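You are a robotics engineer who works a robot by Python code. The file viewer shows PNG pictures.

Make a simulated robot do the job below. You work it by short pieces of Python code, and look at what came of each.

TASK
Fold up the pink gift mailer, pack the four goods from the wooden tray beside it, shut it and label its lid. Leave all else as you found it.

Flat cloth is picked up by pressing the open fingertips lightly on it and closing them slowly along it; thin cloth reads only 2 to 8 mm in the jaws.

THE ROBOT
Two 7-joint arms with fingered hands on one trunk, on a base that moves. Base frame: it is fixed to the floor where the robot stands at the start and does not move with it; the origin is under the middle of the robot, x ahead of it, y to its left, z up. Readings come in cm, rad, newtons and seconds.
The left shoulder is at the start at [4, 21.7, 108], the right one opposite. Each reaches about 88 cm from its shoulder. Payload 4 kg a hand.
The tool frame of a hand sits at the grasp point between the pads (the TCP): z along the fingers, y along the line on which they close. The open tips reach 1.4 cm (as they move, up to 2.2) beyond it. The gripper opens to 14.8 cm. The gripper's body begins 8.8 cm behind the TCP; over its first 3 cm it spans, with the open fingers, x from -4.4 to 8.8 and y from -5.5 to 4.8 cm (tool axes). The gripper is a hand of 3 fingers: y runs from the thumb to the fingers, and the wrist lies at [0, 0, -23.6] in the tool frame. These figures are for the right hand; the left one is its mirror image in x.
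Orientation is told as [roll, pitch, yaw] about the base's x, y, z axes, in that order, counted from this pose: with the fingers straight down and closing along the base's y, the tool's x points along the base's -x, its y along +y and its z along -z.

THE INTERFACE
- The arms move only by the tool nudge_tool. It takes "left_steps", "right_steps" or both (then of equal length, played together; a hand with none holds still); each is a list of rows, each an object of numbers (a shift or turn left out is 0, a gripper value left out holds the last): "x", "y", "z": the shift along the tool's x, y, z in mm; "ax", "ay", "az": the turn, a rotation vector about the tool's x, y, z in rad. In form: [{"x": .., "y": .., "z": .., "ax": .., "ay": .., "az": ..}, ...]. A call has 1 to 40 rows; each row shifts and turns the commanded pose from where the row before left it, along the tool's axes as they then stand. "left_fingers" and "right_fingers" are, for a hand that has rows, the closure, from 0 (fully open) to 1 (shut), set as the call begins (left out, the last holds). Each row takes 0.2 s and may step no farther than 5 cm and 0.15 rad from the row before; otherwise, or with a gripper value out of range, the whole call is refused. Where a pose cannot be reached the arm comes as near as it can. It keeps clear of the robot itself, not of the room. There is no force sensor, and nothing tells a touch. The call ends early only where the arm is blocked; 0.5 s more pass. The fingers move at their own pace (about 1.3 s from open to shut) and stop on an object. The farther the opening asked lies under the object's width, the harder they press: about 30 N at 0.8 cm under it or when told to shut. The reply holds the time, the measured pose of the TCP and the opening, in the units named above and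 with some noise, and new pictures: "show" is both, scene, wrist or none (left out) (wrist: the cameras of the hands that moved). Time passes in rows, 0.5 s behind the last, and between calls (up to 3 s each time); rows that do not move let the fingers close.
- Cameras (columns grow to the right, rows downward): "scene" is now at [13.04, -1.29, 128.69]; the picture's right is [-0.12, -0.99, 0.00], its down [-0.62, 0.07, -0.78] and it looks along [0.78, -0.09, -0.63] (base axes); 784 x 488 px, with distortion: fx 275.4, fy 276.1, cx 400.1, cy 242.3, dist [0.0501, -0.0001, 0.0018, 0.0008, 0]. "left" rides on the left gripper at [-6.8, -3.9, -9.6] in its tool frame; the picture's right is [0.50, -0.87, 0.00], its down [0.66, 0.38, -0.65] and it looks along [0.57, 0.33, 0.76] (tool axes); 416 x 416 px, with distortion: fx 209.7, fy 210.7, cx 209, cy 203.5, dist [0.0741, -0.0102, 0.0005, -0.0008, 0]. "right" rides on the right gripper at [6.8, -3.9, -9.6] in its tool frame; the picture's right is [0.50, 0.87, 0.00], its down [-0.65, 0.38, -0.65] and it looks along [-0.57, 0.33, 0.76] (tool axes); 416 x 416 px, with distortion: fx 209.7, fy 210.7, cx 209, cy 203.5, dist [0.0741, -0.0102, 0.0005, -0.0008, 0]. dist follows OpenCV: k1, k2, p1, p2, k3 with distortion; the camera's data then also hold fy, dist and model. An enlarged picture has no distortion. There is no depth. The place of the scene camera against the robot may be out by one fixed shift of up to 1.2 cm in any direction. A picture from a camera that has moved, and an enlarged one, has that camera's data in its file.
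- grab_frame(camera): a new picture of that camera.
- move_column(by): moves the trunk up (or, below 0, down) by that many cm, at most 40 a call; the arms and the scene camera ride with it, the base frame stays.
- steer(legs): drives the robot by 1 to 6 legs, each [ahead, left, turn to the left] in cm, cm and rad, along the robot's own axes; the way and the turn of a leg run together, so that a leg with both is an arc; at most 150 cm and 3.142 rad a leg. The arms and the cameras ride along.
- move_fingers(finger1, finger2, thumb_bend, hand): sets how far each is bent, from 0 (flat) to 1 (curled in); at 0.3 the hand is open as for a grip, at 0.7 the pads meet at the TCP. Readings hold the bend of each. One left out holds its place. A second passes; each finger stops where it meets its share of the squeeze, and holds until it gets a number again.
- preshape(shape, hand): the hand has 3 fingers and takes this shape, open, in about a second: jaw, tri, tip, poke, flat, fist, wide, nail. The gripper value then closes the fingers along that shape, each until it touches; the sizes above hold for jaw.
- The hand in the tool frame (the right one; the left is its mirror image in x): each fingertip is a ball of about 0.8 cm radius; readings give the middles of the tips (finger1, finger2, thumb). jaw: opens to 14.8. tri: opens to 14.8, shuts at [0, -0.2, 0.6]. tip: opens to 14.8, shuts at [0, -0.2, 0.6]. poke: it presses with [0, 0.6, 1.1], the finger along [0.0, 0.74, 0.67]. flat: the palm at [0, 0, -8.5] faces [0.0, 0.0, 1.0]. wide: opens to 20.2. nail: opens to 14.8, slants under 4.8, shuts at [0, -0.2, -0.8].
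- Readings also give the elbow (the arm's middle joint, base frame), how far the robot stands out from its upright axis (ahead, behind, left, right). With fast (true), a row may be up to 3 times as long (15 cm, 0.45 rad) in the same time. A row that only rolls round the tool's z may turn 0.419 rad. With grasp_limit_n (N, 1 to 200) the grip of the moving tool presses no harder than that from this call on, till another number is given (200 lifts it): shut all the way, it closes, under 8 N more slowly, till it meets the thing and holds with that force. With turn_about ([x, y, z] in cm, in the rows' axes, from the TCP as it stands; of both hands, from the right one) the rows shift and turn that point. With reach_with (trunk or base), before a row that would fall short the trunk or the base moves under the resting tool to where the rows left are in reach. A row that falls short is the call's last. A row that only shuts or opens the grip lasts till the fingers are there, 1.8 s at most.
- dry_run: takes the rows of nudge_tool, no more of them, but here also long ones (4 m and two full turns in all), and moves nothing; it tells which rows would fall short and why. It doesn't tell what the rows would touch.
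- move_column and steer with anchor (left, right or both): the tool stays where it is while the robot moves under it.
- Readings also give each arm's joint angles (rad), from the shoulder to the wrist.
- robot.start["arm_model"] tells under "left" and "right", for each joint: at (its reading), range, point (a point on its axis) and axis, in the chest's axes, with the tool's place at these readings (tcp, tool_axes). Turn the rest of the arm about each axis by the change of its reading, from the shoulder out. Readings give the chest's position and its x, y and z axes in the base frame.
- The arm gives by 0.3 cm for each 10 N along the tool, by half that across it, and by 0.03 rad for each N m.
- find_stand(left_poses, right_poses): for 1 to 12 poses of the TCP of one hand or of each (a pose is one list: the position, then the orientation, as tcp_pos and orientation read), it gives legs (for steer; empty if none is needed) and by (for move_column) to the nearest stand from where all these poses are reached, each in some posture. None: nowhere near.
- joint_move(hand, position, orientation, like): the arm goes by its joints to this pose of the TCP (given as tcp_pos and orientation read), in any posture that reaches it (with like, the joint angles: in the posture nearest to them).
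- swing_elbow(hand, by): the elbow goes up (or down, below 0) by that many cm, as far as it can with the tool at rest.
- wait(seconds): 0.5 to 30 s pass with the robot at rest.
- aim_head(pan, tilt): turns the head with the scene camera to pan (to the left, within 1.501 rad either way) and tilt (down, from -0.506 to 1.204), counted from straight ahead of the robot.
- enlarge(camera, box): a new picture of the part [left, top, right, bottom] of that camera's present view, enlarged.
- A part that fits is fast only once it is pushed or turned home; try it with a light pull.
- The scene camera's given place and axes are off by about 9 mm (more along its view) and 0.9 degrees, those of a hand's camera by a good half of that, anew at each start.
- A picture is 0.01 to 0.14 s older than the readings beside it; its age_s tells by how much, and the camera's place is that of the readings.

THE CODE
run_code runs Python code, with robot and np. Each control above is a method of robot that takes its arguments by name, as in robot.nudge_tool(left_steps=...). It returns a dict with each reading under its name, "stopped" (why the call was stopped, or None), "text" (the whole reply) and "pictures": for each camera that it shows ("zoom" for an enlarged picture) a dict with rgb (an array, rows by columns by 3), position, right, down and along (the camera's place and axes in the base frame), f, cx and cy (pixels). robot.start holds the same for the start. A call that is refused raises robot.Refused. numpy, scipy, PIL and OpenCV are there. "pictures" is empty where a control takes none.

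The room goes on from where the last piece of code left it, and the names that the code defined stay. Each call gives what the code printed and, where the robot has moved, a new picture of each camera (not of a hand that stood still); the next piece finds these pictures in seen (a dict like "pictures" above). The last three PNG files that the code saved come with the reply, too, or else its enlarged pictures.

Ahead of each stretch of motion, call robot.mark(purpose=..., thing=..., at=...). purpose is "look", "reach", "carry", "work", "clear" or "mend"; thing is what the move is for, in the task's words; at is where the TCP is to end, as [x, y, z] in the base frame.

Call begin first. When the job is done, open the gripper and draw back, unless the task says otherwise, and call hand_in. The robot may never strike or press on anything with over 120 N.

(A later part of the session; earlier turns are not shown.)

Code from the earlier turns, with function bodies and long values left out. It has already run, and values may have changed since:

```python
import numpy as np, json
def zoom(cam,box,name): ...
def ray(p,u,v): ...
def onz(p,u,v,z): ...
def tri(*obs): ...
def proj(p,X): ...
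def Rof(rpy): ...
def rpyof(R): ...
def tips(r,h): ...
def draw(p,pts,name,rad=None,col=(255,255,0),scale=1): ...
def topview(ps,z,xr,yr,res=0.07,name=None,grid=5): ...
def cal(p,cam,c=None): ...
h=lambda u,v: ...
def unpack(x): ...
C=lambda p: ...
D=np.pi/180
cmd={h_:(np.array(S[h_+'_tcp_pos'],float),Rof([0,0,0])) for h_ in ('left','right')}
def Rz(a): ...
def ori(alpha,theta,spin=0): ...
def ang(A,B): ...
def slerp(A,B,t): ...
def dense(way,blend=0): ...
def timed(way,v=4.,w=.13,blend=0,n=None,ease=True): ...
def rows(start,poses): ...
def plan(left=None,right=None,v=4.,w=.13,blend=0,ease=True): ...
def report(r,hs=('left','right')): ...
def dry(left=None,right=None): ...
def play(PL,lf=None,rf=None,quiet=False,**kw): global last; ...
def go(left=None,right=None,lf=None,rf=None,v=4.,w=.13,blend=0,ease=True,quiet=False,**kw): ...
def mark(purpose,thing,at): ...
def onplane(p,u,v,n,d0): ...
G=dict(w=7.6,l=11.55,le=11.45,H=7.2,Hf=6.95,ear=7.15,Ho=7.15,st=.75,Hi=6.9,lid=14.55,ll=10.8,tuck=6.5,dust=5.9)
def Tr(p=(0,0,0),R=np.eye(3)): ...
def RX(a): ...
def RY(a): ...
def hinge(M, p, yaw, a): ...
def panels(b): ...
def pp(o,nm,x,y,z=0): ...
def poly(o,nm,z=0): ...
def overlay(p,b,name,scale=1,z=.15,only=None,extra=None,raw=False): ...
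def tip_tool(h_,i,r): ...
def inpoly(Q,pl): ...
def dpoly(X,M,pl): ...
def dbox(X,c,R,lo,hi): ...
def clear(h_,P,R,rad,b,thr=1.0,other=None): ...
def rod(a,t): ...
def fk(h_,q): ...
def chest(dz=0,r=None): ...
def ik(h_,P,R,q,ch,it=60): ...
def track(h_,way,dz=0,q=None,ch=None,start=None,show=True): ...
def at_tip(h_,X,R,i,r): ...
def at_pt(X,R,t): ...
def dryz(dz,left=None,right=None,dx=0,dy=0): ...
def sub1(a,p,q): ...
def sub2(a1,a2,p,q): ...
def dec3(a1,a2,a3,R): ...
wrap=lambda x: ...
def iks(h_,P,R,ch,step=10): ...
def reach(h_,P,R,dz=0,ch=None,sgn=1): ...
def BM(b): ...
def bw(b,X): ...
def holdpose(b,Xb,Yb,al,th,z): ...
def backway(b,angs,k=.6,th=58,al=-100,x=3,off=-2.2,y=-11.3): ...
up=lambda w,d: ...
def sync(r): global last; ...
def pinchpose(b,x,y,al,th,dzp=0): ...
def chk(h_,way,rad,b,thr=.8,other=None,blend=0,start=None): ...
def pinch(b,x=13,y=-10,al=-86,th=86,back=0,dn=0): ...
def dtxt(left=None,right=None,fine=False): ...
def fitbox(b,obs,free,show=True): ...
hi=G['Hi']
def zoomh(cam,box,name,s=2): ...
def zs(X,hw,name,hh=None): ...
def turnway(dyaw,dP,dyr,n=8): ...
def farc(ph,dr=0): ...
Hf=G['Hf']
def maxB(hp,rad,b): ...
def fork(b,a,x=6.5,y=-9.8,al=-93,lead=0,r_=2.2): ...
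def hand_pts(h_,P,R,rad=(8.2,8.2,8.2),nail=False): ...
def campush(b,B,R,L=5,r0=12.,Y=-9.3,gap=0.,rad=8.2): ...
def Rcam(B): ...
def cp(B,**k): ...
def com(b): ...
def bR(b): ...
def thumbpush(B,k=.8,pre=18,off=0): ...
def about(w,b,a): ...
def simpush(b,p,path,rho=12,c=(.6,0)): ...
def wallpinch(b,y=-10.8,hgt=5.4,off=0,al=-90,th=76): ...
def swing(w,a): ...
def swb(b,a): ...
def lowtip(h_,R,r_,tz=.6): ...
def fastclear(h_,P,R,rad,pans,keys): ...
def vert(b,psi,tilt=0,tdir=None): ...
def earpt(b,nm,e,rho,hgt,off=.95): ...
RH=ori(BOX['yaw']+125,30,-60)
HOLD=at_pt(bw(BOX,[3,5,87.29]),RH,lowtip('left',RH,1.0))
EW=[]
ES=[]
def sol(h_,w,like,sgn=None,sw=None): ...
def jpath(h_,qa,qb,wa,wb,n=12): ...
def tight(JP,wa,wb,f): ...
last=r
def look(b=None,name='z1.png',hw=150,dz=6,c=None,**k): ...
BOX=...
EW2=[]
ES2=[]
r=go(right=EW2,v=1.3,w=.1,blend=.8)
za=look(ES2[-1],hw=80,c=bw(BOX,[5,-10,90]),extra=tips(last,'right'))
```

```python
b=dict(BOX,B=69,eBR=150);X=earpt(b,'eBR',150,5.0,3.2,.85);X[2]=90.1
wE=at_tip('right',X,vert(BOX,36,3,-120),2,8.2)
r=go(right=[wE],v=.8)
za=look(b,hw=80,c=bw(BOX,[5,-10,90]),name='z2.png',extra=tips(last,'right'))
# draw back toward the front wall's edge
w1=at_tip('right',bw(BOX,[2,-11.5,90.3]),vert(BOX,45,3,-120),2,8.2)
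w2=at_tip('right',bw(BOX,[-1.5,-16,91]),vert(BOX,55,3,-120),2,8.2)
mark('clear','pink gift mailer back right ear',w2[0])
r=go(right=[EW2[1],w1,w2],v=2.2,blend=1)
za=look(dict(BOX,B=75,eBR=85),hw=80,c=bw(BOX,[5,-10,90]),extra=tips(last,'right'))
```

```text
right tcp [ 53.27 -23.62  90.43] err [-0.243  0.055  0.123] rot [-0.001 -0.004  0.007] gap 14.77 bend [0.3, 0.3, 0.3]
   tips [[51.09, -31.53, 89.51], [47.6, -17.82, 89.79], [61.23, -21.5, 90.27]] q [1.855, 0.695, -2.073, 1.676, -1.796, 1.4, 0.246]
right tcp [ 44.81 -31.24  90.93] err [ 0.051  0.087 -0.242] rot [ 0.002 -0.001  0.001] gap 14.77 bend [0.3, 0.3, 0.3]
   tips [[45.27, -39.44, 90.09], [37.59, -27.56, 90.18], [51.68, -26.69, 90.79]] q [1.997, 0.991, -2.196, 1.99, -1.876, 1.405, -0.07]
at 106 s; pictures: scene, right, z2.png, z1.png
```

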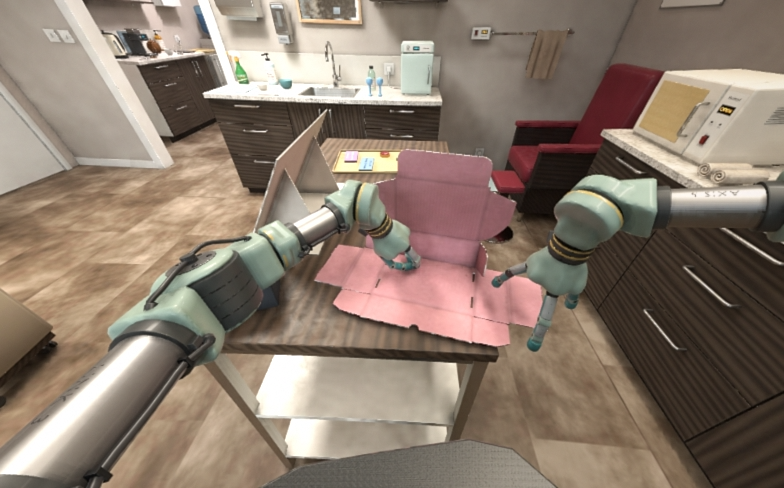

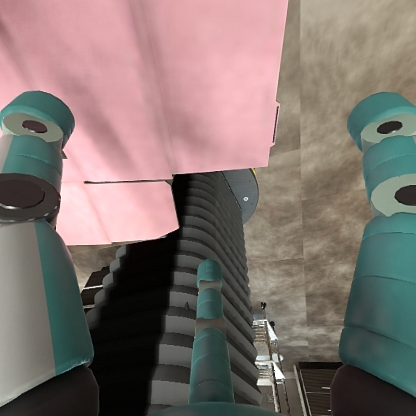

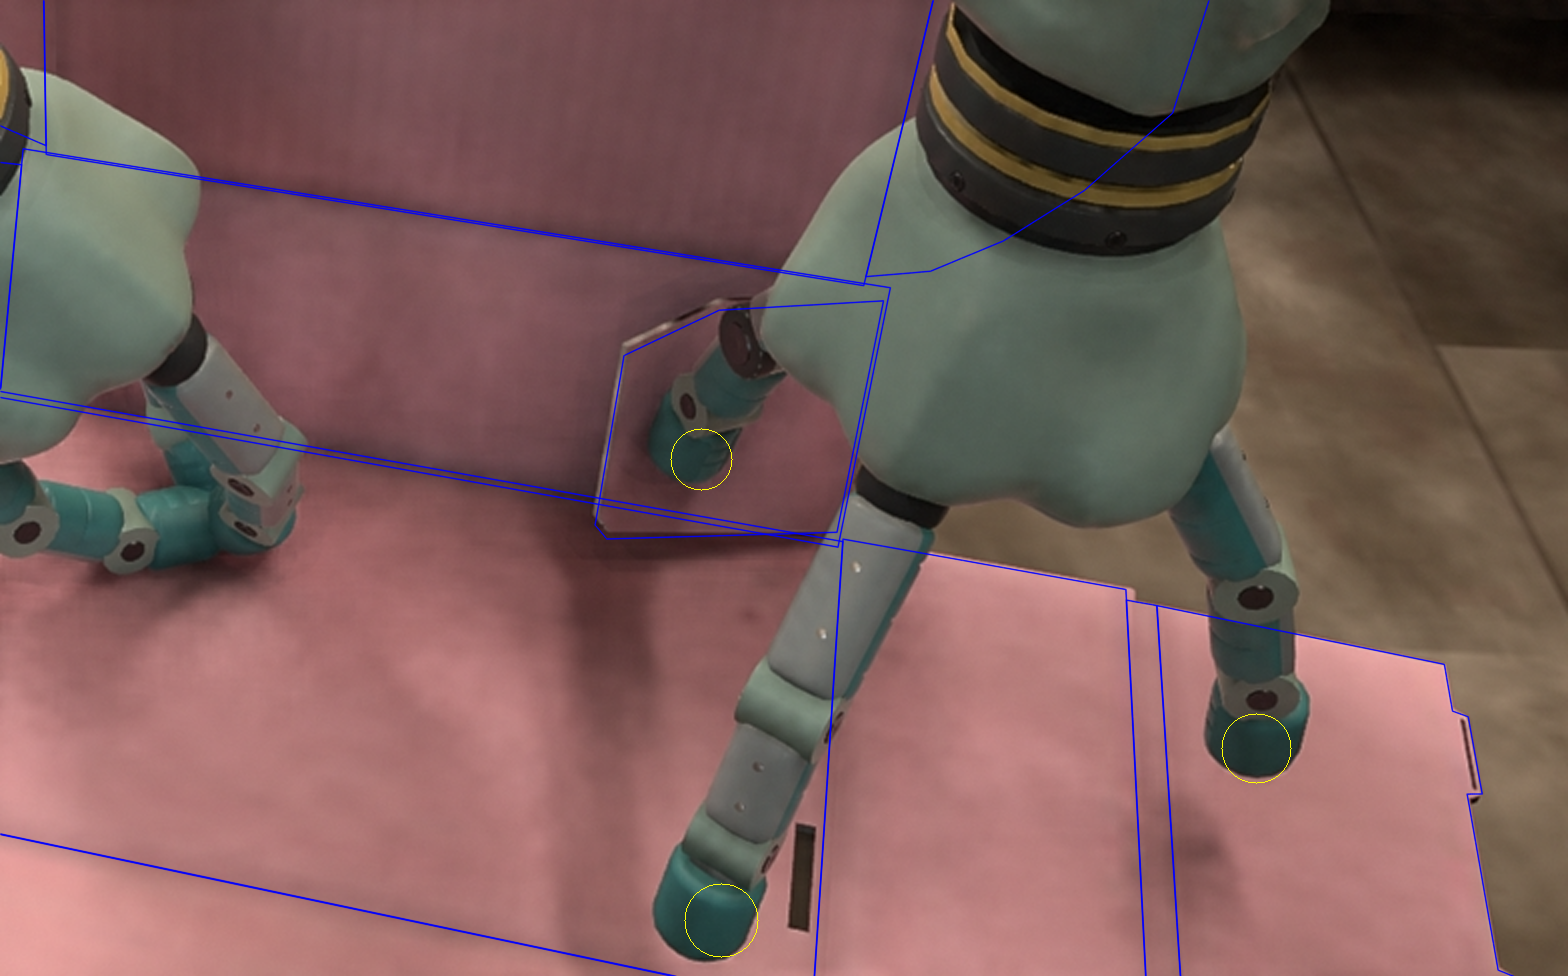

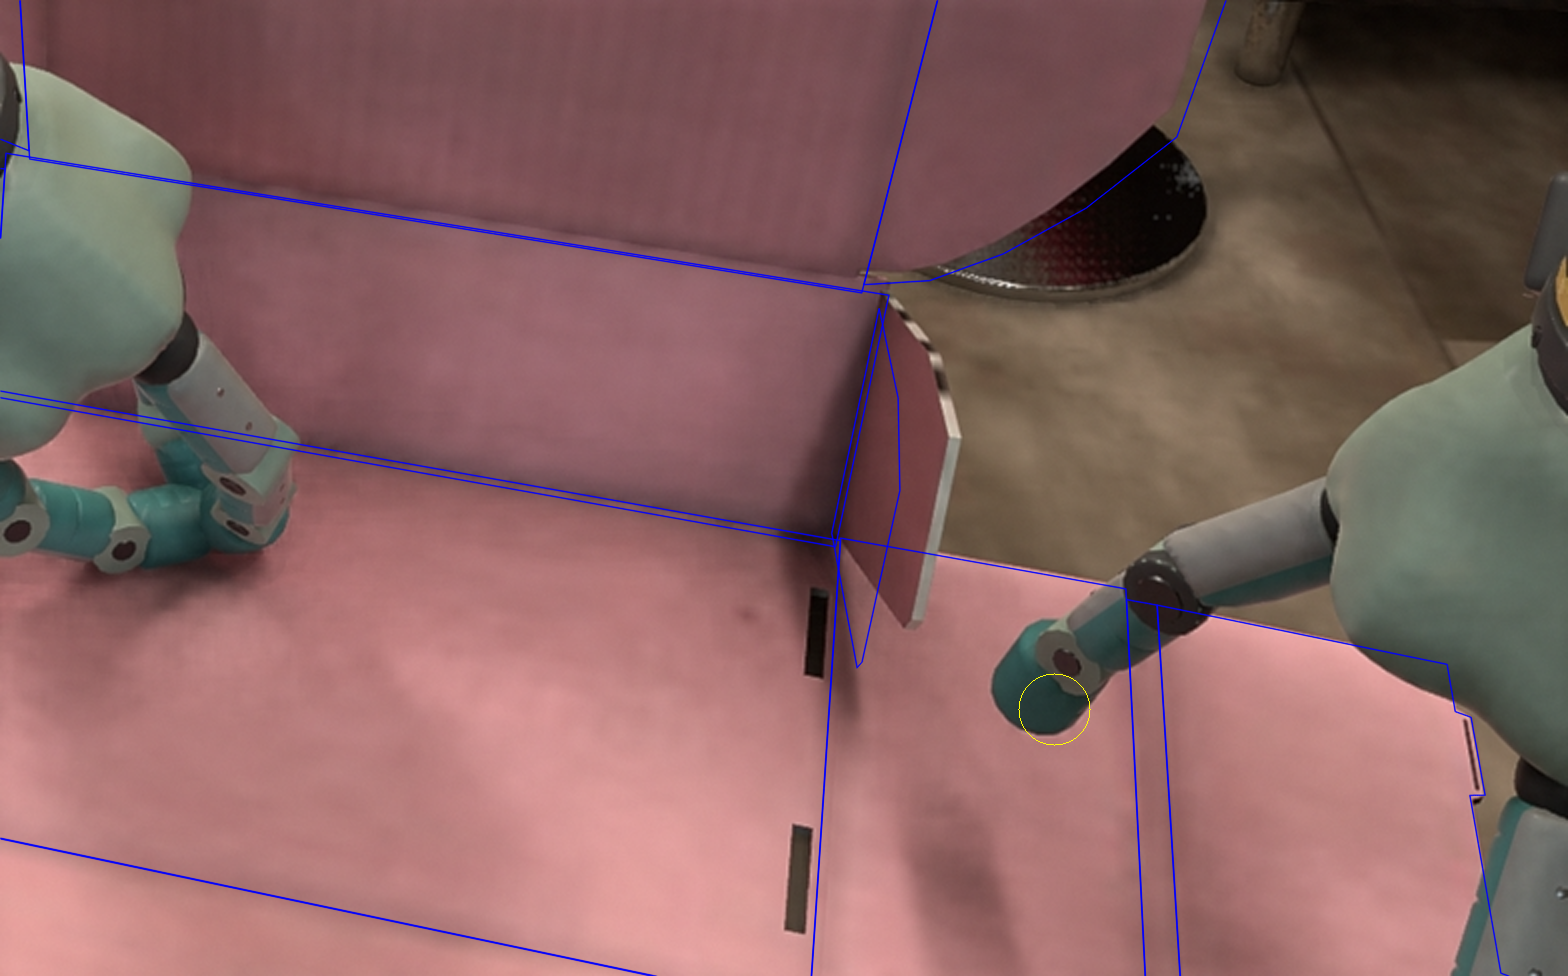

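```python
BOX=fitbox(dict(BOX,B=70,eBR=74),[(za,'eBR',7.15,5.3,h(949,437)),(za,'eBR',6.75,.3,h(905,627)),(za,'B',7.2,-11.45,h(887,288)),(za,'iR',hi,7.03,h(1446,663))],['B','eBR'])
G['Hf']=Hf=7.05
def frontball(b,ph,Y=-1.5,pre=.35):
    c,s=np.cos(ph*D),np.sin(ph*D);rad=np.array([-c,s]);out=np.array([-s,-c])
    corner=rad*Hf+out*.15
    A=corner+.8*np.array([-np.cos(6*D),-np.sin(6*D)])+[pre,0];Bq=rad*6.0+out*.9
    t=np.clip((ph-75)/35,0,1);q=A*(1-t)+Bq*t
    return bw(b,[-7.6+q[0],Y,86.3+q[1]])
def Rf(ph): return vert(BOX,np.interp(ph,[6,135],[45,30]),np.interp(ph,[6,60,135],[7,12,4]),-120)
FW=[];Mb=np.linalg.inv(BM(BOX))
for ph in list(range(7,137,5))+[136]:
    w=at_tip('right',frontball(BOX,ph),Rf(ph),2,8.2);FW.append(w)
    if ph in (7,32,62,92,122,136): print(ph,(Mb@np.r_[frontball(BOX,ph),1])[:3],clear('right',*w,(8.2,)*3,dict(BOX,F=ph),2.5,(*cmd['left'],(.6,)*3)),reach('right',*w)[:62])
print(clear('left',np.array(last['left_tcp_pos']),cmd['left'][1],(.6,)*3,dict(BOX,F=136),2))
X0=frontball(BOX,7);X0[2]=86.9
st=at_tip('right',X0-bR(BOX)[:,0]*1.6,Rf(7),2,8.2);FW[0]=at_tip('right',X0,Rf(7),2,8.2)
app=[up(at_tip('right',bw(BOX,[-14,-5,86.9]),Rf(7),2,8.2),5),up(st,2.5),st]
print(chk('right',app,(8.2,)*3,BOX,1.5,blend=1.5),dtxt(right=app+FW))
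```

```text
{'B': 65.68, 'eBR': 77.27} res [ 0.4 -0.5 -0.5  1.8 -0.1 -4.2  0.3  0.4]
7 [-15.061  -1.5    86.927] {'F': ('f2t', -0.43), 'table': ('f2t', 0.03)} d=32 sw [70, 140] best 80 mg 0.20 q [1.26, 0.64, -1.42, 2.31, 
32 [-14.104  -1.5    89.825] {'F': ('f2t', -0.38), 'table': ('f0t', 2.38)} d=32 sw [70, 140] best 80 mg 0.18 q [1.31, 0.65, -1.39, 2.33, 
62 [-11.488  -1.5    92.371] {'F': ('f2t', -0.35)} d=33 sw [70, 140] best 70 mg 0.22 q [1.19, 0.64, -1.15, 2.29, 
92 [-8.115 -1.5   92.811] {'F': ('f2t', -0.21)} d=37 sw [70, 140] best 80 mg 0.37 q [1.4, 0.66, -1.35, 2.14, -
122 [-5.184 -1.5   91.865] {'F': ('f2t', -0.05)} d=41 sw [70, 140] best 90 mg 0.52 q [1.56, 0.64, -1.57, 2.0, -
136 [-3.909 -1.5   91.115] {'F': ('f2t', -0.05)} d=42 sw [70, 140] best 90 mg 0.58 q [1.55, 0.63, -1.57, 1.93, 
{'base': ('f0t', -0.55), 'F': ('f0p', 0.87), 'eFL': ('f0p', 1.59), 'table': ('f0t', -0.2)}
{'F': ('f2t', 1.11, 25, [35.4, -11.0, 86.5]), 'table': ('f2t', 0.0, 25, [35.4, -11.0, 86.5])} every row is in reach
at 106 s; pictures: scene
```

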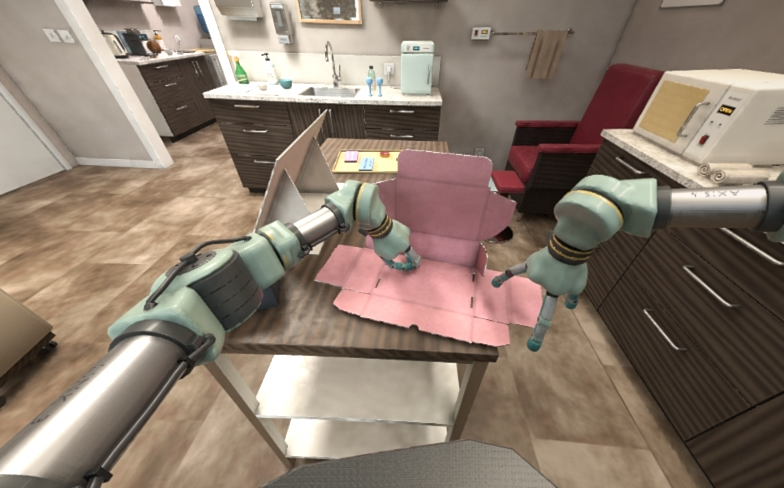

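```python
BOX['B']=67
PH=list(range(7,137,5))+[136]
FW=[at_tip('right',frontball(BOX,ph,-2.9),Rf(ph),2,8.2) for ph in PH]
X0=frontball(BOX,7,-2.9);X0[2]=86.95
st=at_tip('right',X0-bR(BOX)[:,0]*1.6,Rf(7),2,8.2);FW[0]=at_tip('right',X0,Rf(7),2,8.2)
app=[up(at_tip('right',bw(BOX,[-13,-6,86.9]),Rf(7),2,8.2),4.6),up(st,2.5),st]
mark('reach','pink gift mailer front wall',FW[0][0])
r=go(right=app+[FW[0]],v=2.6,blend=.9);print((Mb@np.r_[tips(last,'right')[2],1])[:3])
mark('work','pink gift mailer front wall',FW[-1][0])
r=go(right=FW[1:7],v=.7);report(r,['left'])
za=look(dict(BOX,F=37),extra=tips(last,'right'),dz=0)
```

```text
right tcp [ 36.2  -12.66  86.58] err [-0.141  0.195  0.012] rot [0.002 0.002 0.008] gap 14.77 bend [0.3, 0.3, 0.3]
   tips [[35.33, -20.76, 85.27], [29.74, -7.78, 85.78], [43.61, -9.51, 86.78]] q [1.756, 0.614, -2.04, 2.368, -2.236, 1.361, 0.998]
[-15.368  -2.894  86.785]
right tcp [ 37.37 -12.81  89.68] err [-0.012  0.045  0.082] rot [ 0.006 -0.003  0.002] gap 14.77 bend [0.3, 0.3, 0.3]
   tips [[36.02, -20.78, 88.01], [31.28, -7.48, 88.86], [45.18, -10.06, 90.49]] q [1.805, 0.658, -1.984, 2.386, -2.199, 1.377, 1.026]
left tcp [64.03 -9.73 87.63] err [ 0.111 -0.125  0.57 ] rot [ 0.002 -0.009 -0.006] gap 0.0 bend [0.72, 0.71, 0.7]
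   tips [[64.06, -9.62, 87.15], [63.7, -10.47, 87.4], [64.59, -10.14, 87.28]] q [1.335, 0.058, -1.33, 0.946, -2.037, 1.34, 0.162]
at 110 s; pictures: scene, right, z1.png
```

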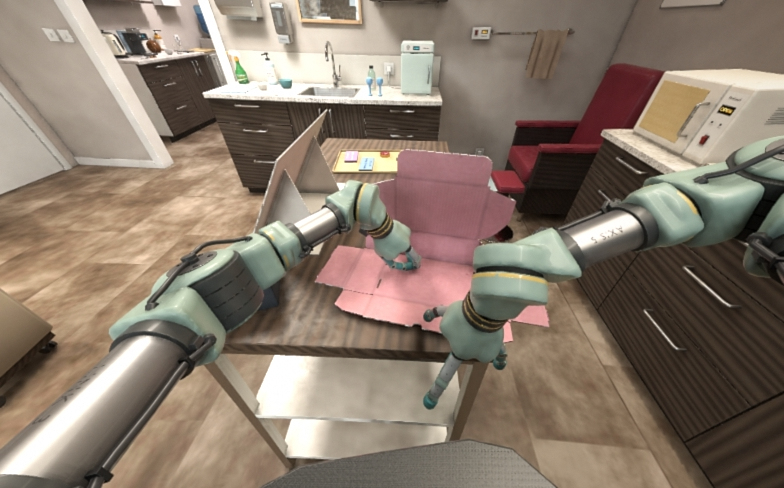

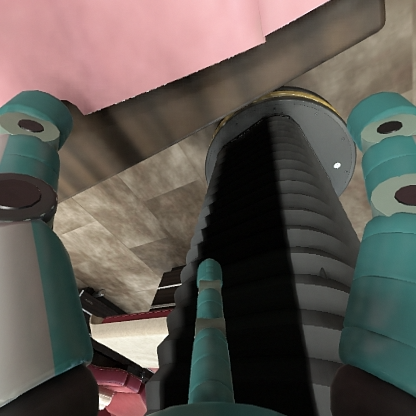

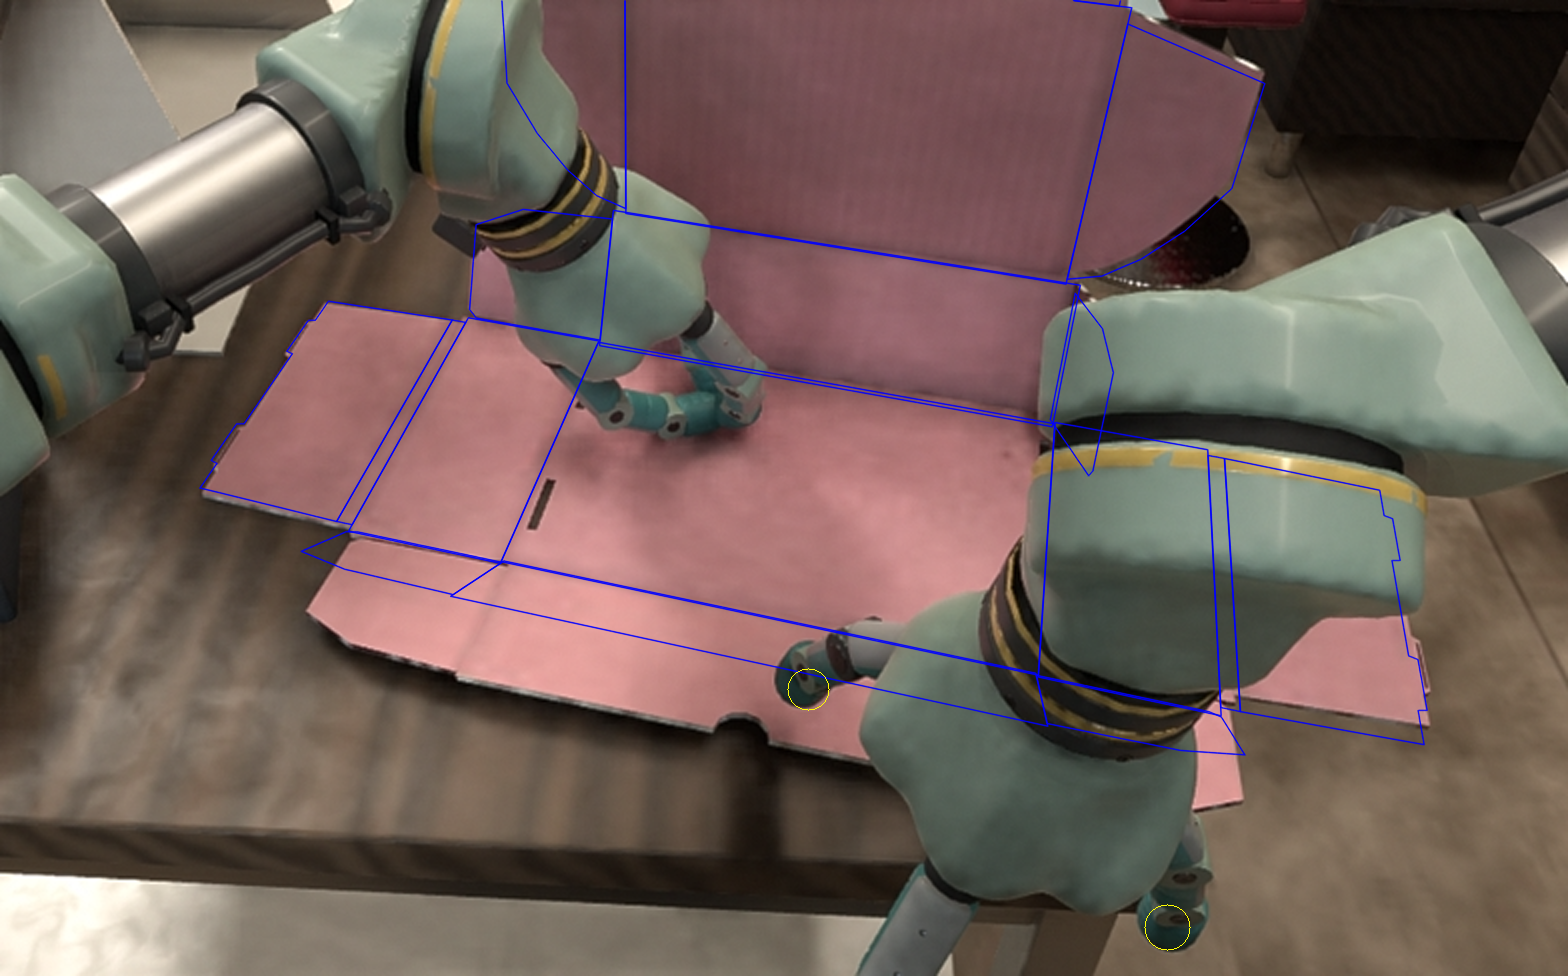

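```python
BOX=fitbox(BOX,[(za,'iL',hi,7.03,h(203,491)),(za,'iL',hi,-7.03,h(328,301)),(za,'eFL',7.15,5.3,h(307,610)),(za,'iR',hi,-7.03,h(1429,722)),(za,'base',-7.78,11.57,h(505,564)),(za,'F',Hf,-11.45,h(455,676)),(za,'eFR',7.15,-5.3,h(1243,800)),(za,'base',-5.6,11.1,h(533,528)),(za,'base',-2.45,11.1,h(551,481))],['x','y','yaw','F'])
pR=cal(robot.grab_frame(camera='right')['pictures']['right'],'right');overlay(pR,BOX,'z2.png',2,only=['F','eFR'])
zb=zs(bw(BOX,[-14,4,87]),45,'z1.png');overlay(zb,BOX,'z1.png',2)
```

```text
{'x': 59.28, 'y': -12.81, 'yaw': -20.41, 'F': 8.37} res [ 0.4  0.5 -0.9  1.1  0.3  0.5 -0.4  1.1  1.1 -0.4  0.9 -0.7 -1.3 -0.2 -0.5  0.3  0.4 -1. ]
at 110 s; pictures: z2.png, z1.png
```

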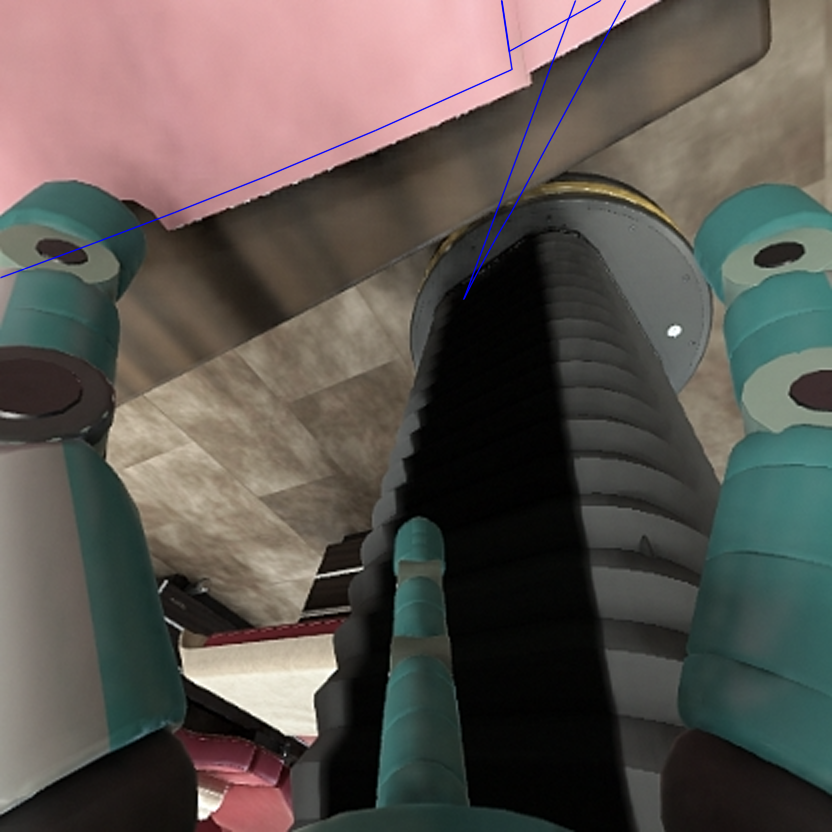

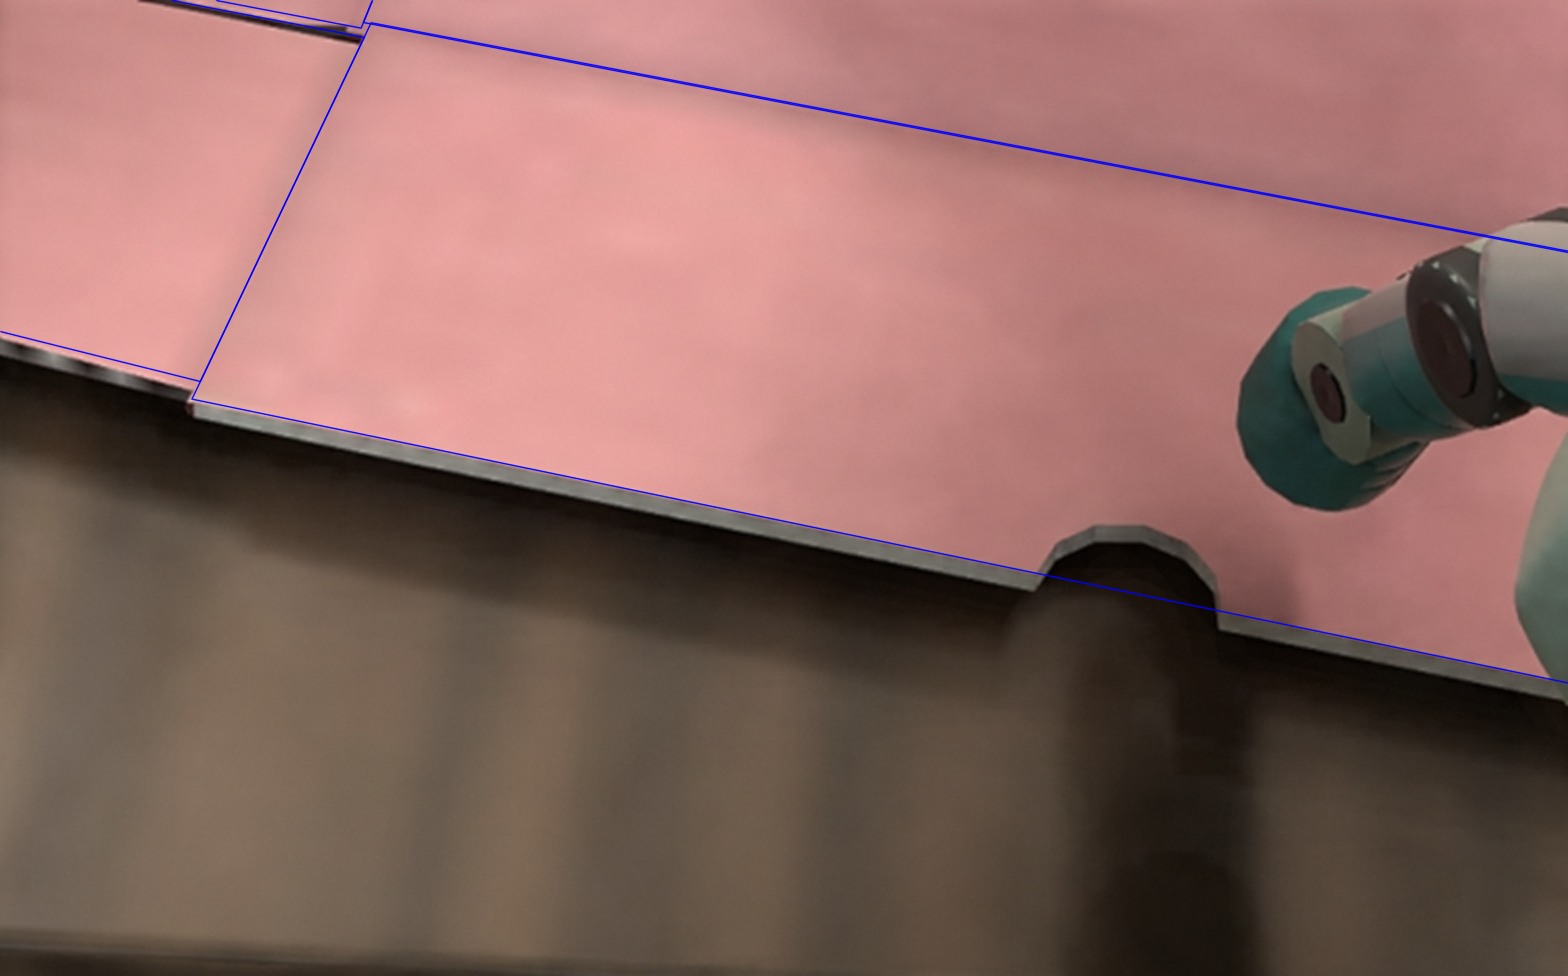

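```python
X,e_=tri((pR,*h(168,230)),(zb,*h(1219,613)));Mb=np.linalg.inv(BM(BOX));print((Mb@np.r_[X,1])[:3],e_)
for z_ in (87.5,87.8,88.1): print(z_,(Mb@np.r_[onz(pR,*h(531,83),z_),1])[:3],(Mb@np.r_[onz(pR,*h(168,230),z_),1])[:3],(Mb@np.r_[onz(zb,*h(1219,613),z_),1])[:3])
print((Mb@np.r_[tips(last,'right')[2],1])[:3],(Mb@np.r_[tri((zb,*h(1325,410)),(pR,*h(82,245)))[0],1])[:3])
```

```text
[-14.834  -1.192  87.694] [0.09431915754452377, 0.09431915754452683]
87.5 [-14.915 -11.797  87.5  ] [-14.903  -1.116  87.5  ] [-14.609  -1.124  87.5  ]
87.8 [-14.899 -11.793  87.8  ] [-14.888  -1.381  87.8  ] [-14.813  -1.141  87.8  ]
88.1 [-14.884 -11.789  88.1  ] [-14.873  -1.646  88.1  ] [-15.018  -1.158  88.1  ]
[-14.172  -2.341  90.492] [-14.38   -2.089  91.205]
at 110 s; pictures: none, as the robot has not moved
```

```python
BOX['F']=10;G['Hf']=Hf=7.1;G['w']=7.68
def frontball(b,ph,Y,beta=33,pre=.3):
    c,s=np.cos(ph*D),np.sin(ph*D);rad=np.array([-c,s]);out=np.array([-s,-c])
    corner=rad*(Hf+.1)+out*.15;be=min(beta,90-ph+5)*D
    A=corner+.8*np.array([-np.cos(be),-np.sin(be)])+[pre,0];Bq=rad*6.1+out*.9
    t=np.clip((ph-55)/40,0,1);q=A*(1-t)+Bq*t
    return bw(b,[-G['w']+q[0],Y,86.3+q[1]])
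HOLD1=at_pt(bw(BOX,[-1.2,5,87.29]),RH,lowtip('left',RH,1.0))
print([(a,{k:v for k,v in clear('left',*HOLD1,(.6,)*3,dict(BOX,F=a),1).items() if 'F' in k}) for a in (85,90,95,100)])
for psi,tl in ((10,28),(20,30),(25,32)):
    Rf=lambda ph:vert(BOX,np.interp(ph,[10,135],[psi,30]),np.interp(ph,[10,50,90,135],[tl,tl,14,4]))
    FW=[at_tip('right',frontball(BOX,ph,2.8),Rf(ph),2,8.2) for ph in range(10,96,5)]
    st=(FW[0][0]-bR(BOX)[:,0]*1.8,FW[0][1])
    app=[up(st,4),st]
    print(psi,tl,frontball(BOX,10,2.8),chk('right',app+FW,(8.2,)*3,None,3,(*HOLD1,(.6,)*3)),dtxt(right=app+FW)[:90],reach('right',*st)[:80])
```

```text
[(85, {}), (90, {}), (95, {'F': ('palm', 0.92)}), (100, {'F': ('f0p', 0.38), 'eFL': ('f0p', 0.9)})]
10 28 [46.04  -4.895 86.967] {'table': ('f2t', 0.07, 14, [37.1, -3.0, 83.6]), 'hand': ('f2t', 2.35, 27, [44.6, -7.8, 91.2])} every row is in reach d=33 sw [80, 160] best 130 mg 0.20 q [1.83, -0.08, -2.28, 2.31, -2.61, 1.55, 2.2
20 30 [46.04  -4.895 86.967] {'table': ('f2t', 0.07, 13, [37.8, -4.5, 83.4]), 'hand': ('f2t', 2.35, 25, [44.6, -8.3, 91.2])} every row is in reach d=30 sw [-20, 150] best 70 mg 0.08 q [1.03, 0.3, -1.55, 2.4, 2.5, 2.78, 0.61]
25 32 [46.04  -4.895 86.967] {'table': ('f2t', 0.07, 12, [37.3, -4.9, 83.1]), 'hand': ('f2t', 2.35, 25, [44.7, -8.5, 91.2])} right hand would fall short: row 2, 3, 4 (row 2: joint 4, 5 at its end (1 is at the should d=29 sw [-20, 80] best -10 mg 0.08 q [0.06, -0.23, -0.55, 2.43, 1.48, 2.78, -1.0
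at 110 s; pictures: scene
```

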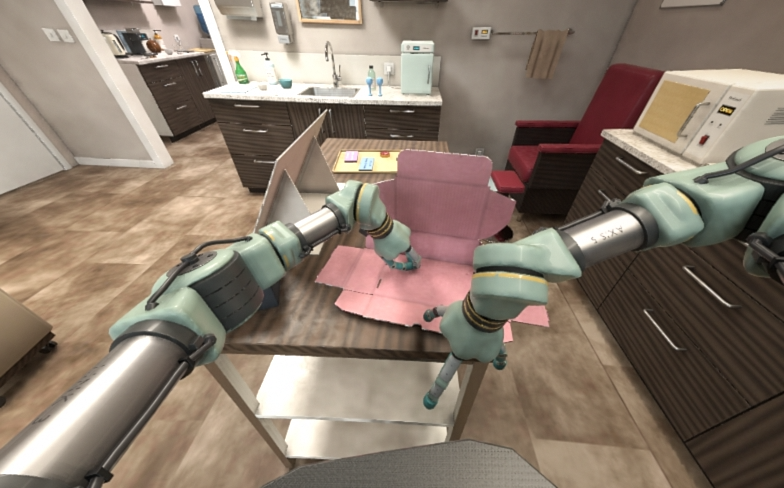

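```python
Rf=lambda ph:vert(BOX,np.interp(ph,[10,135],[10,30]),np.interp(ph,[10,50,90,135],[28,28,14,4]))
PH=list(range(10,101,5))
FW=[at_tip('right',frontball(BOX,ph,2.8,pre=np.interp(ph,[10,25,50],[.25,.45,.45])),Rf(ph),2,8.2) for ph in PH]
st=(FW[0][0]-bR(BOX)[:,0]*1.8,FW[0][1])
mark('mend','pink gift mailer front wall',FW[0][0])
r=go(left=[up(HOLD,.8),up(HOLD1,.8),up(HOLD1,-1.35)],right=[up(st,3.5),st],v=2.2,blend=.8)
r=go(right=[FW[0]],v=.8,quiet=True);print((np.linalg.inv(BM(BOX))@np.r_[tips(last,'right')[2],1])[:3])
mark('work','pink gift mailer front wall',FW[-1][0])
r=go(right=FW[1:8],v=.7);report(r,['left'])
za=look(dict(BOX,F=45),extra=tips(last,'right'),dz=0)
```

```text
left tcp [59.93 -8.2  87.58] err [-0.118  0.049  0.62 ] rot [-0.001 -0.008 -0.005] gap 0.0 bend [0.72, 0.71, 0.7]
   tips [[59.81, -8.02, 87.03], [59.6, -8.94, 87.35], [60.49, -8.62, 87.23]] q [1.311, 0.182, -1.351, 1.244, -2.101, 1.344, 0.353]
right tcp [36.76 -2.8  83.66] err [-0.148  0.091  0.013] rot [0.    0.001 0.006] gap 14.71 bend [0.3, 0.3, 0.29]
   tips [[32.17, -9.21, 81.21], [34.73, 4.7, 81.26], [44.27, -4.11, 86.98]] q [1.627, 0.063, -2.086, 2.332, -2.806, 1.913, 1.943]
[-15.594   2.886  86.77 ]
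right tcp [40.26 -5.09 87.46] err [-0.224 -0.104 -0.069] rot [0.002 0.001 0.002] gap 14.76 bend [0.3, 0.3, 0.3]
   tips [[36.29, -11.89, 85.0], [37.54, 2.19, 85.07], [47.98, -5.71, 90.91]] q [1.733, 0.218, -2.046, 2.354, -2.712, 1.77, 1.78]
left tcp [60.04 -8.3  87.64] err [-0.008 -0.051  0.68 ] rot [-0.002 -0.011 -0.004] gap 0.0 bend [0.72, 0.71, 0.7]
   tips [[60.0, -8.14, 87.14], [59.71, -9.04, 87.41], [60.6, -8.71, 87.29]] q [1.309, 0.18, -1.351, 1.241, -2.103, 1.34, 0.353]
at 116 s; pictures: scene, right, left, z1.png
```

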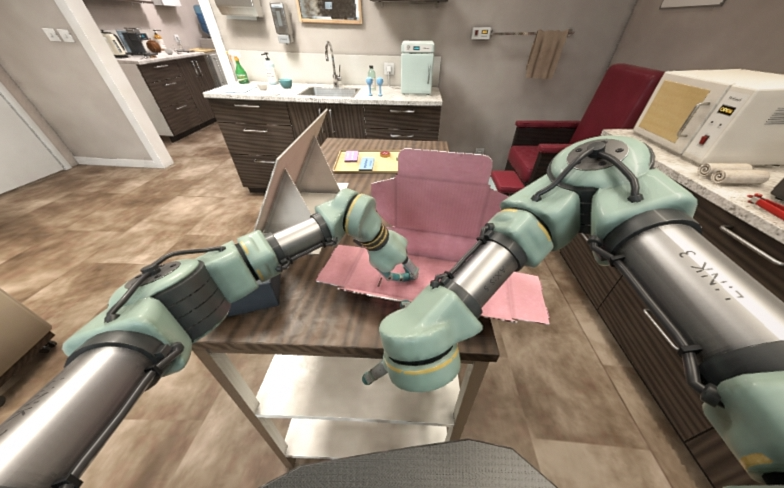

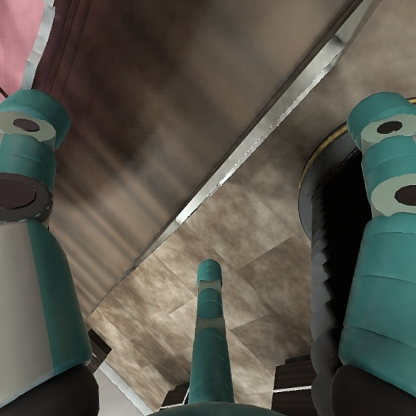

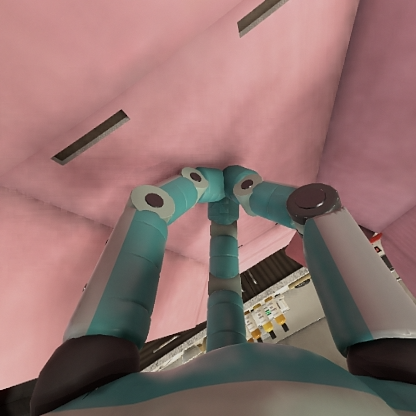

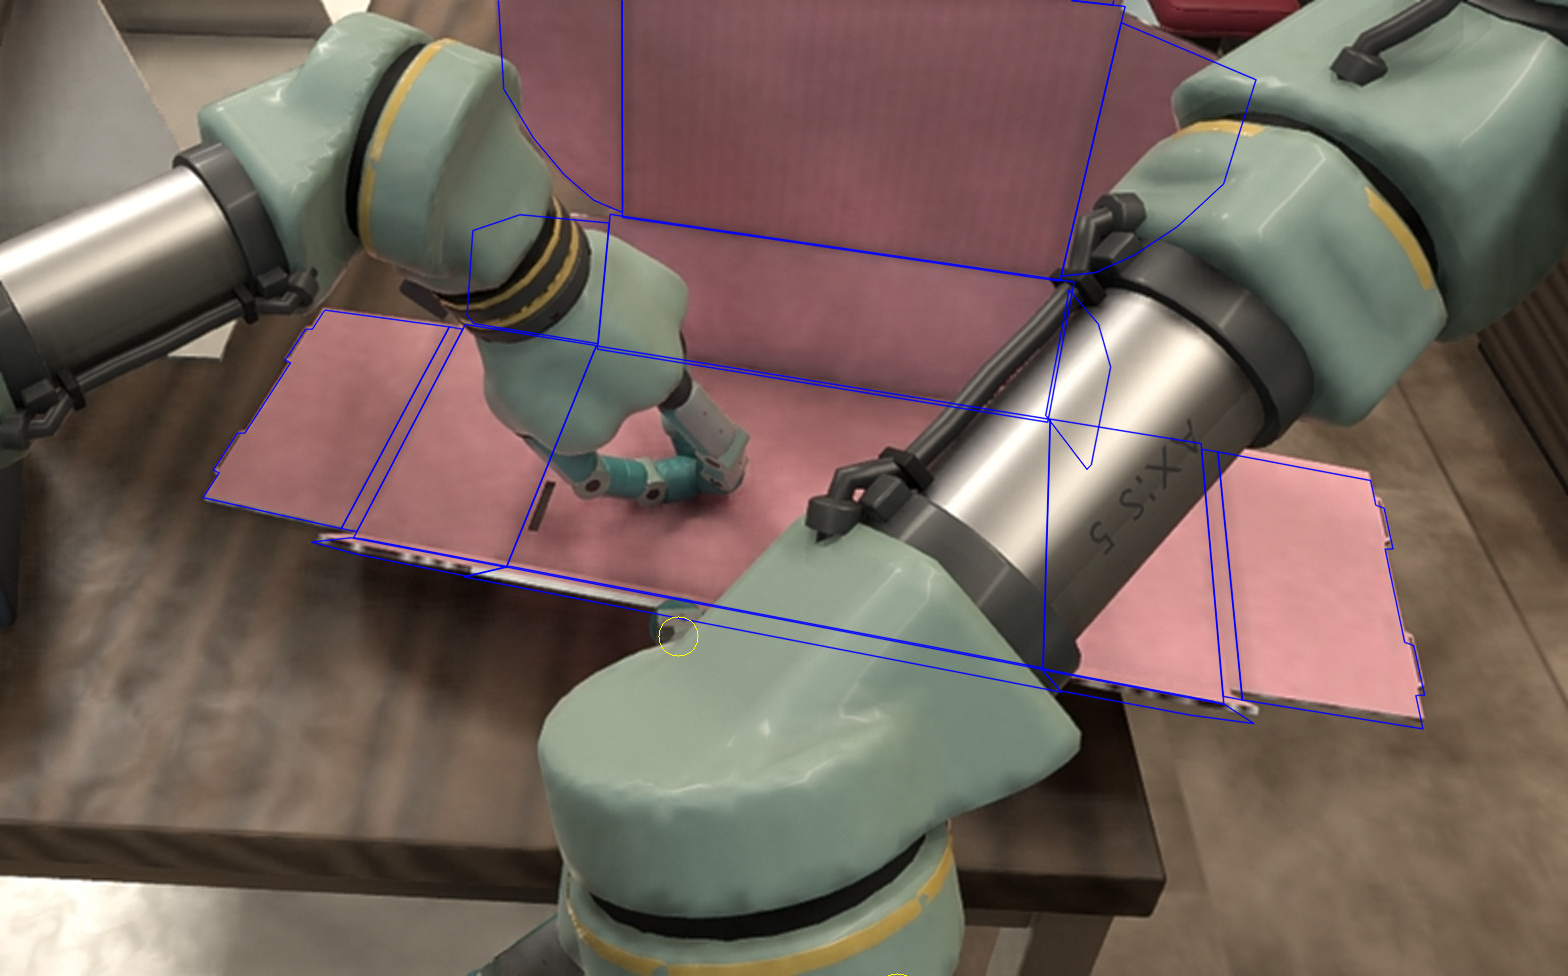

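```python
fw=lambda ph:at_tip('right',frontball(BOX,ph,2.8,pre=.45),Rf(ph),2,8.2)
def fface(ph,Y=2.8,r_=6.1):
    c,s=np.cos(ph*D),np.sin(ph*D);q=np.array([-c,s])*r_+np.array([-s,-c])*.9
    return at_tip('right',bw(BOX,[-G['w']+q[0]+.2,Y,86.3+q[1]]),Rf(ph),2,8.2)
r=go(right=[fw(a) for a in range(50,96,5)]+[fface(a,r_=6.2) for a in (85,75,65,58)],v=1.1)
HOLD=at_pt(bw(BOX,[3.5,5,87.29]),RH,lowtip('left',RH,1.0))
r=go(left=[up(HOLD1,.3),up(HOLD,.3),up(HOLD,-1.35)],v=1.6,blend=.5)
za=look(dict(BOX,F=58),extra=tips(last,'right'),dz=0)
```

```text
right tcp [41.79 -5.62 88.15] err [0.006 0.178 0.018] rot [-0.    -0.001  0.002] gap 14.78 bend [0.3, 0.3, 0.3]
   tips [[37.96, -12.56, 85.86], [38.7, 1.56, 85.91], [49.47, -5.99, 91.08]] q [1.758, 0.284, -2.021, 2.313, -2.608, 1.667, 1.677]
left tcp [64.43 -9.77 87.66] err [-0.023  0.118  0.7  ] rot [ 0.001 -0.007 -0.006] gap 0.0 bend [0.72, 0.71, 0.7]
   tips [[64.26, -9.63, 87.14], [64.1, -10.51, 87.43], [64.99, -10.19, 87.31]] q [1.339, 0.033, -1.311, 0.89, -2.04, 1.356, 0.122]
at 122 s; pictures: scene, right, left, z1.png
```

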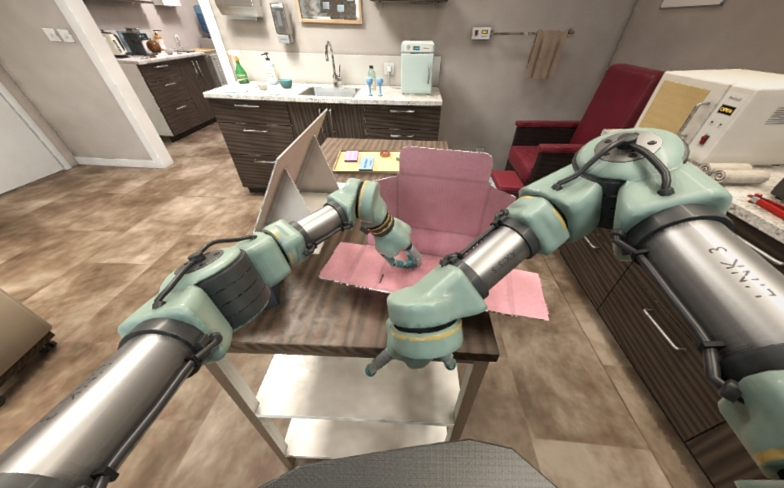

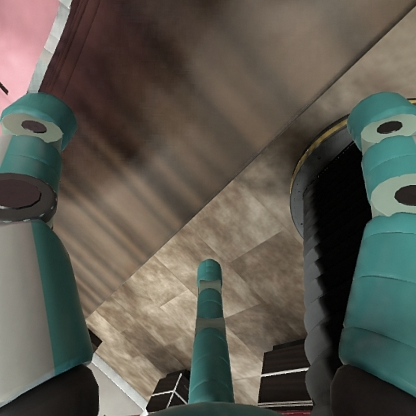

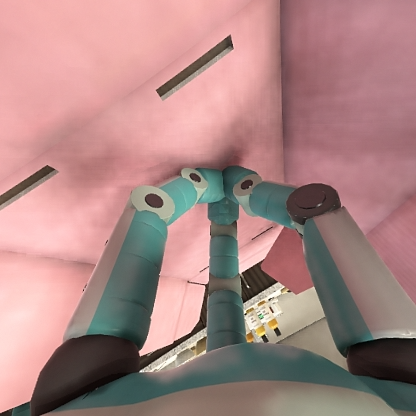

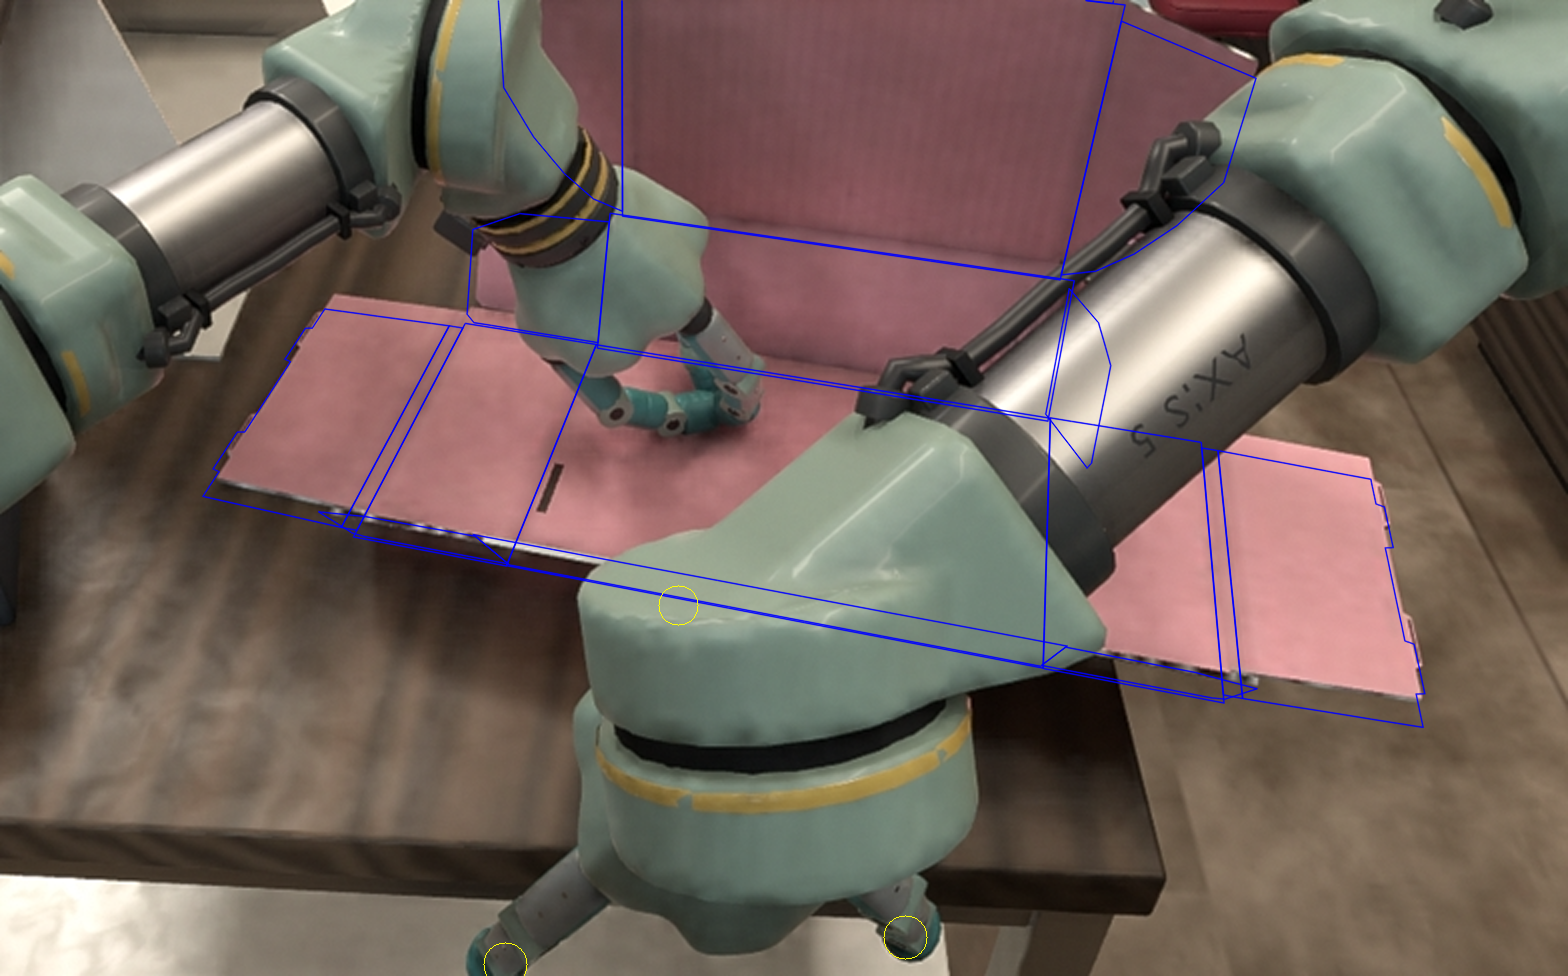

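```python
BOX=fitbox(BOX,[(za,'iL',hi,7.03,h(217,478)),(za,'iL',hi,-7.03,h(332,293)),(za,'iR',hi,-7.03,h(1419,697)),(za,'iR',hi,7.03,h(1368,458)),(za,'base',-5.6,11.1,h(542,511)),(za,'base',-2.45,11.1,h(559,464))],['x','y','yaw'])
Mb=np.linalg.inv(BM(BOX));print((Mb@np.r_[tips(last,'right')[2],1])[:3],clear('left',np.array(last['left_tcp_pos']),cmd['left'][1],(.6,)*3,dict(BOX,F=135),2))
W=[fface(a,Y=np.interp(a,[55,120],[2.8,-1]),r_=np.interp(a,[55,135],[6.3,5.8])) for a in range(55,136,5)]
print(dtxt(right=W),chk('right',W,(8.2,)*3,None,3,(*cmd['left'],(.6,)*3)))
r=go(right=W,v=1.2);report(r,['left'])
za=look(dict(BOX,F=136),extra=tips(last,'right'),dz=0)
```

```text
{'x': 60.53, 'y': -13.37, 'yaw': -20.15} res [ 0.1 -0.3  1.2  0.8  0.2  0.  -0.5 -0.4 -0.8  0.4  0.  -0.1]
[-13.117   3.146  91.031] {'base': ('f0t', -0.41), 'F': ('f0p', 0.2), 'eFL': ('f0p', 0.99), 'table': ('f0t', -0.06)}
every row is in reach {'table': ('f0t', 0.15, 2, [43.3, -7.4, 89.0])}
right tcp [ 48.26 -14.18  91.04] err [-0.053  0.147 -0.024] rot [ 0.01  -0.007  0.012] gap 14.79 bend [0.3, 0.3, 0.3]
   tips [[45.54, -21.91, 90.08], [43.05, -7.99, 90.22], [56.53, -12.62, 91.07]] q [1.836, 0.569, -1.984, 1.911, -1.923, 1.424, 0.709]
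left tcp [ 64.53 -10.11  87.68] err [ 0.077 -0.222  0.72 ] rot [-0.002 -0.012 -0.008] gap 0.0 bend [0.72, 0.71, 0.7]
   tips [[64.36, -9.97, 87.16], [64.2, -10.85, 87.45], [65.09, -10.53, 87.33]] q [1.333, 0.028, -1.309, 0.883, -2.04, 1.347, 0.12]
at 125 s; pictures: scene, right, z1.png
```

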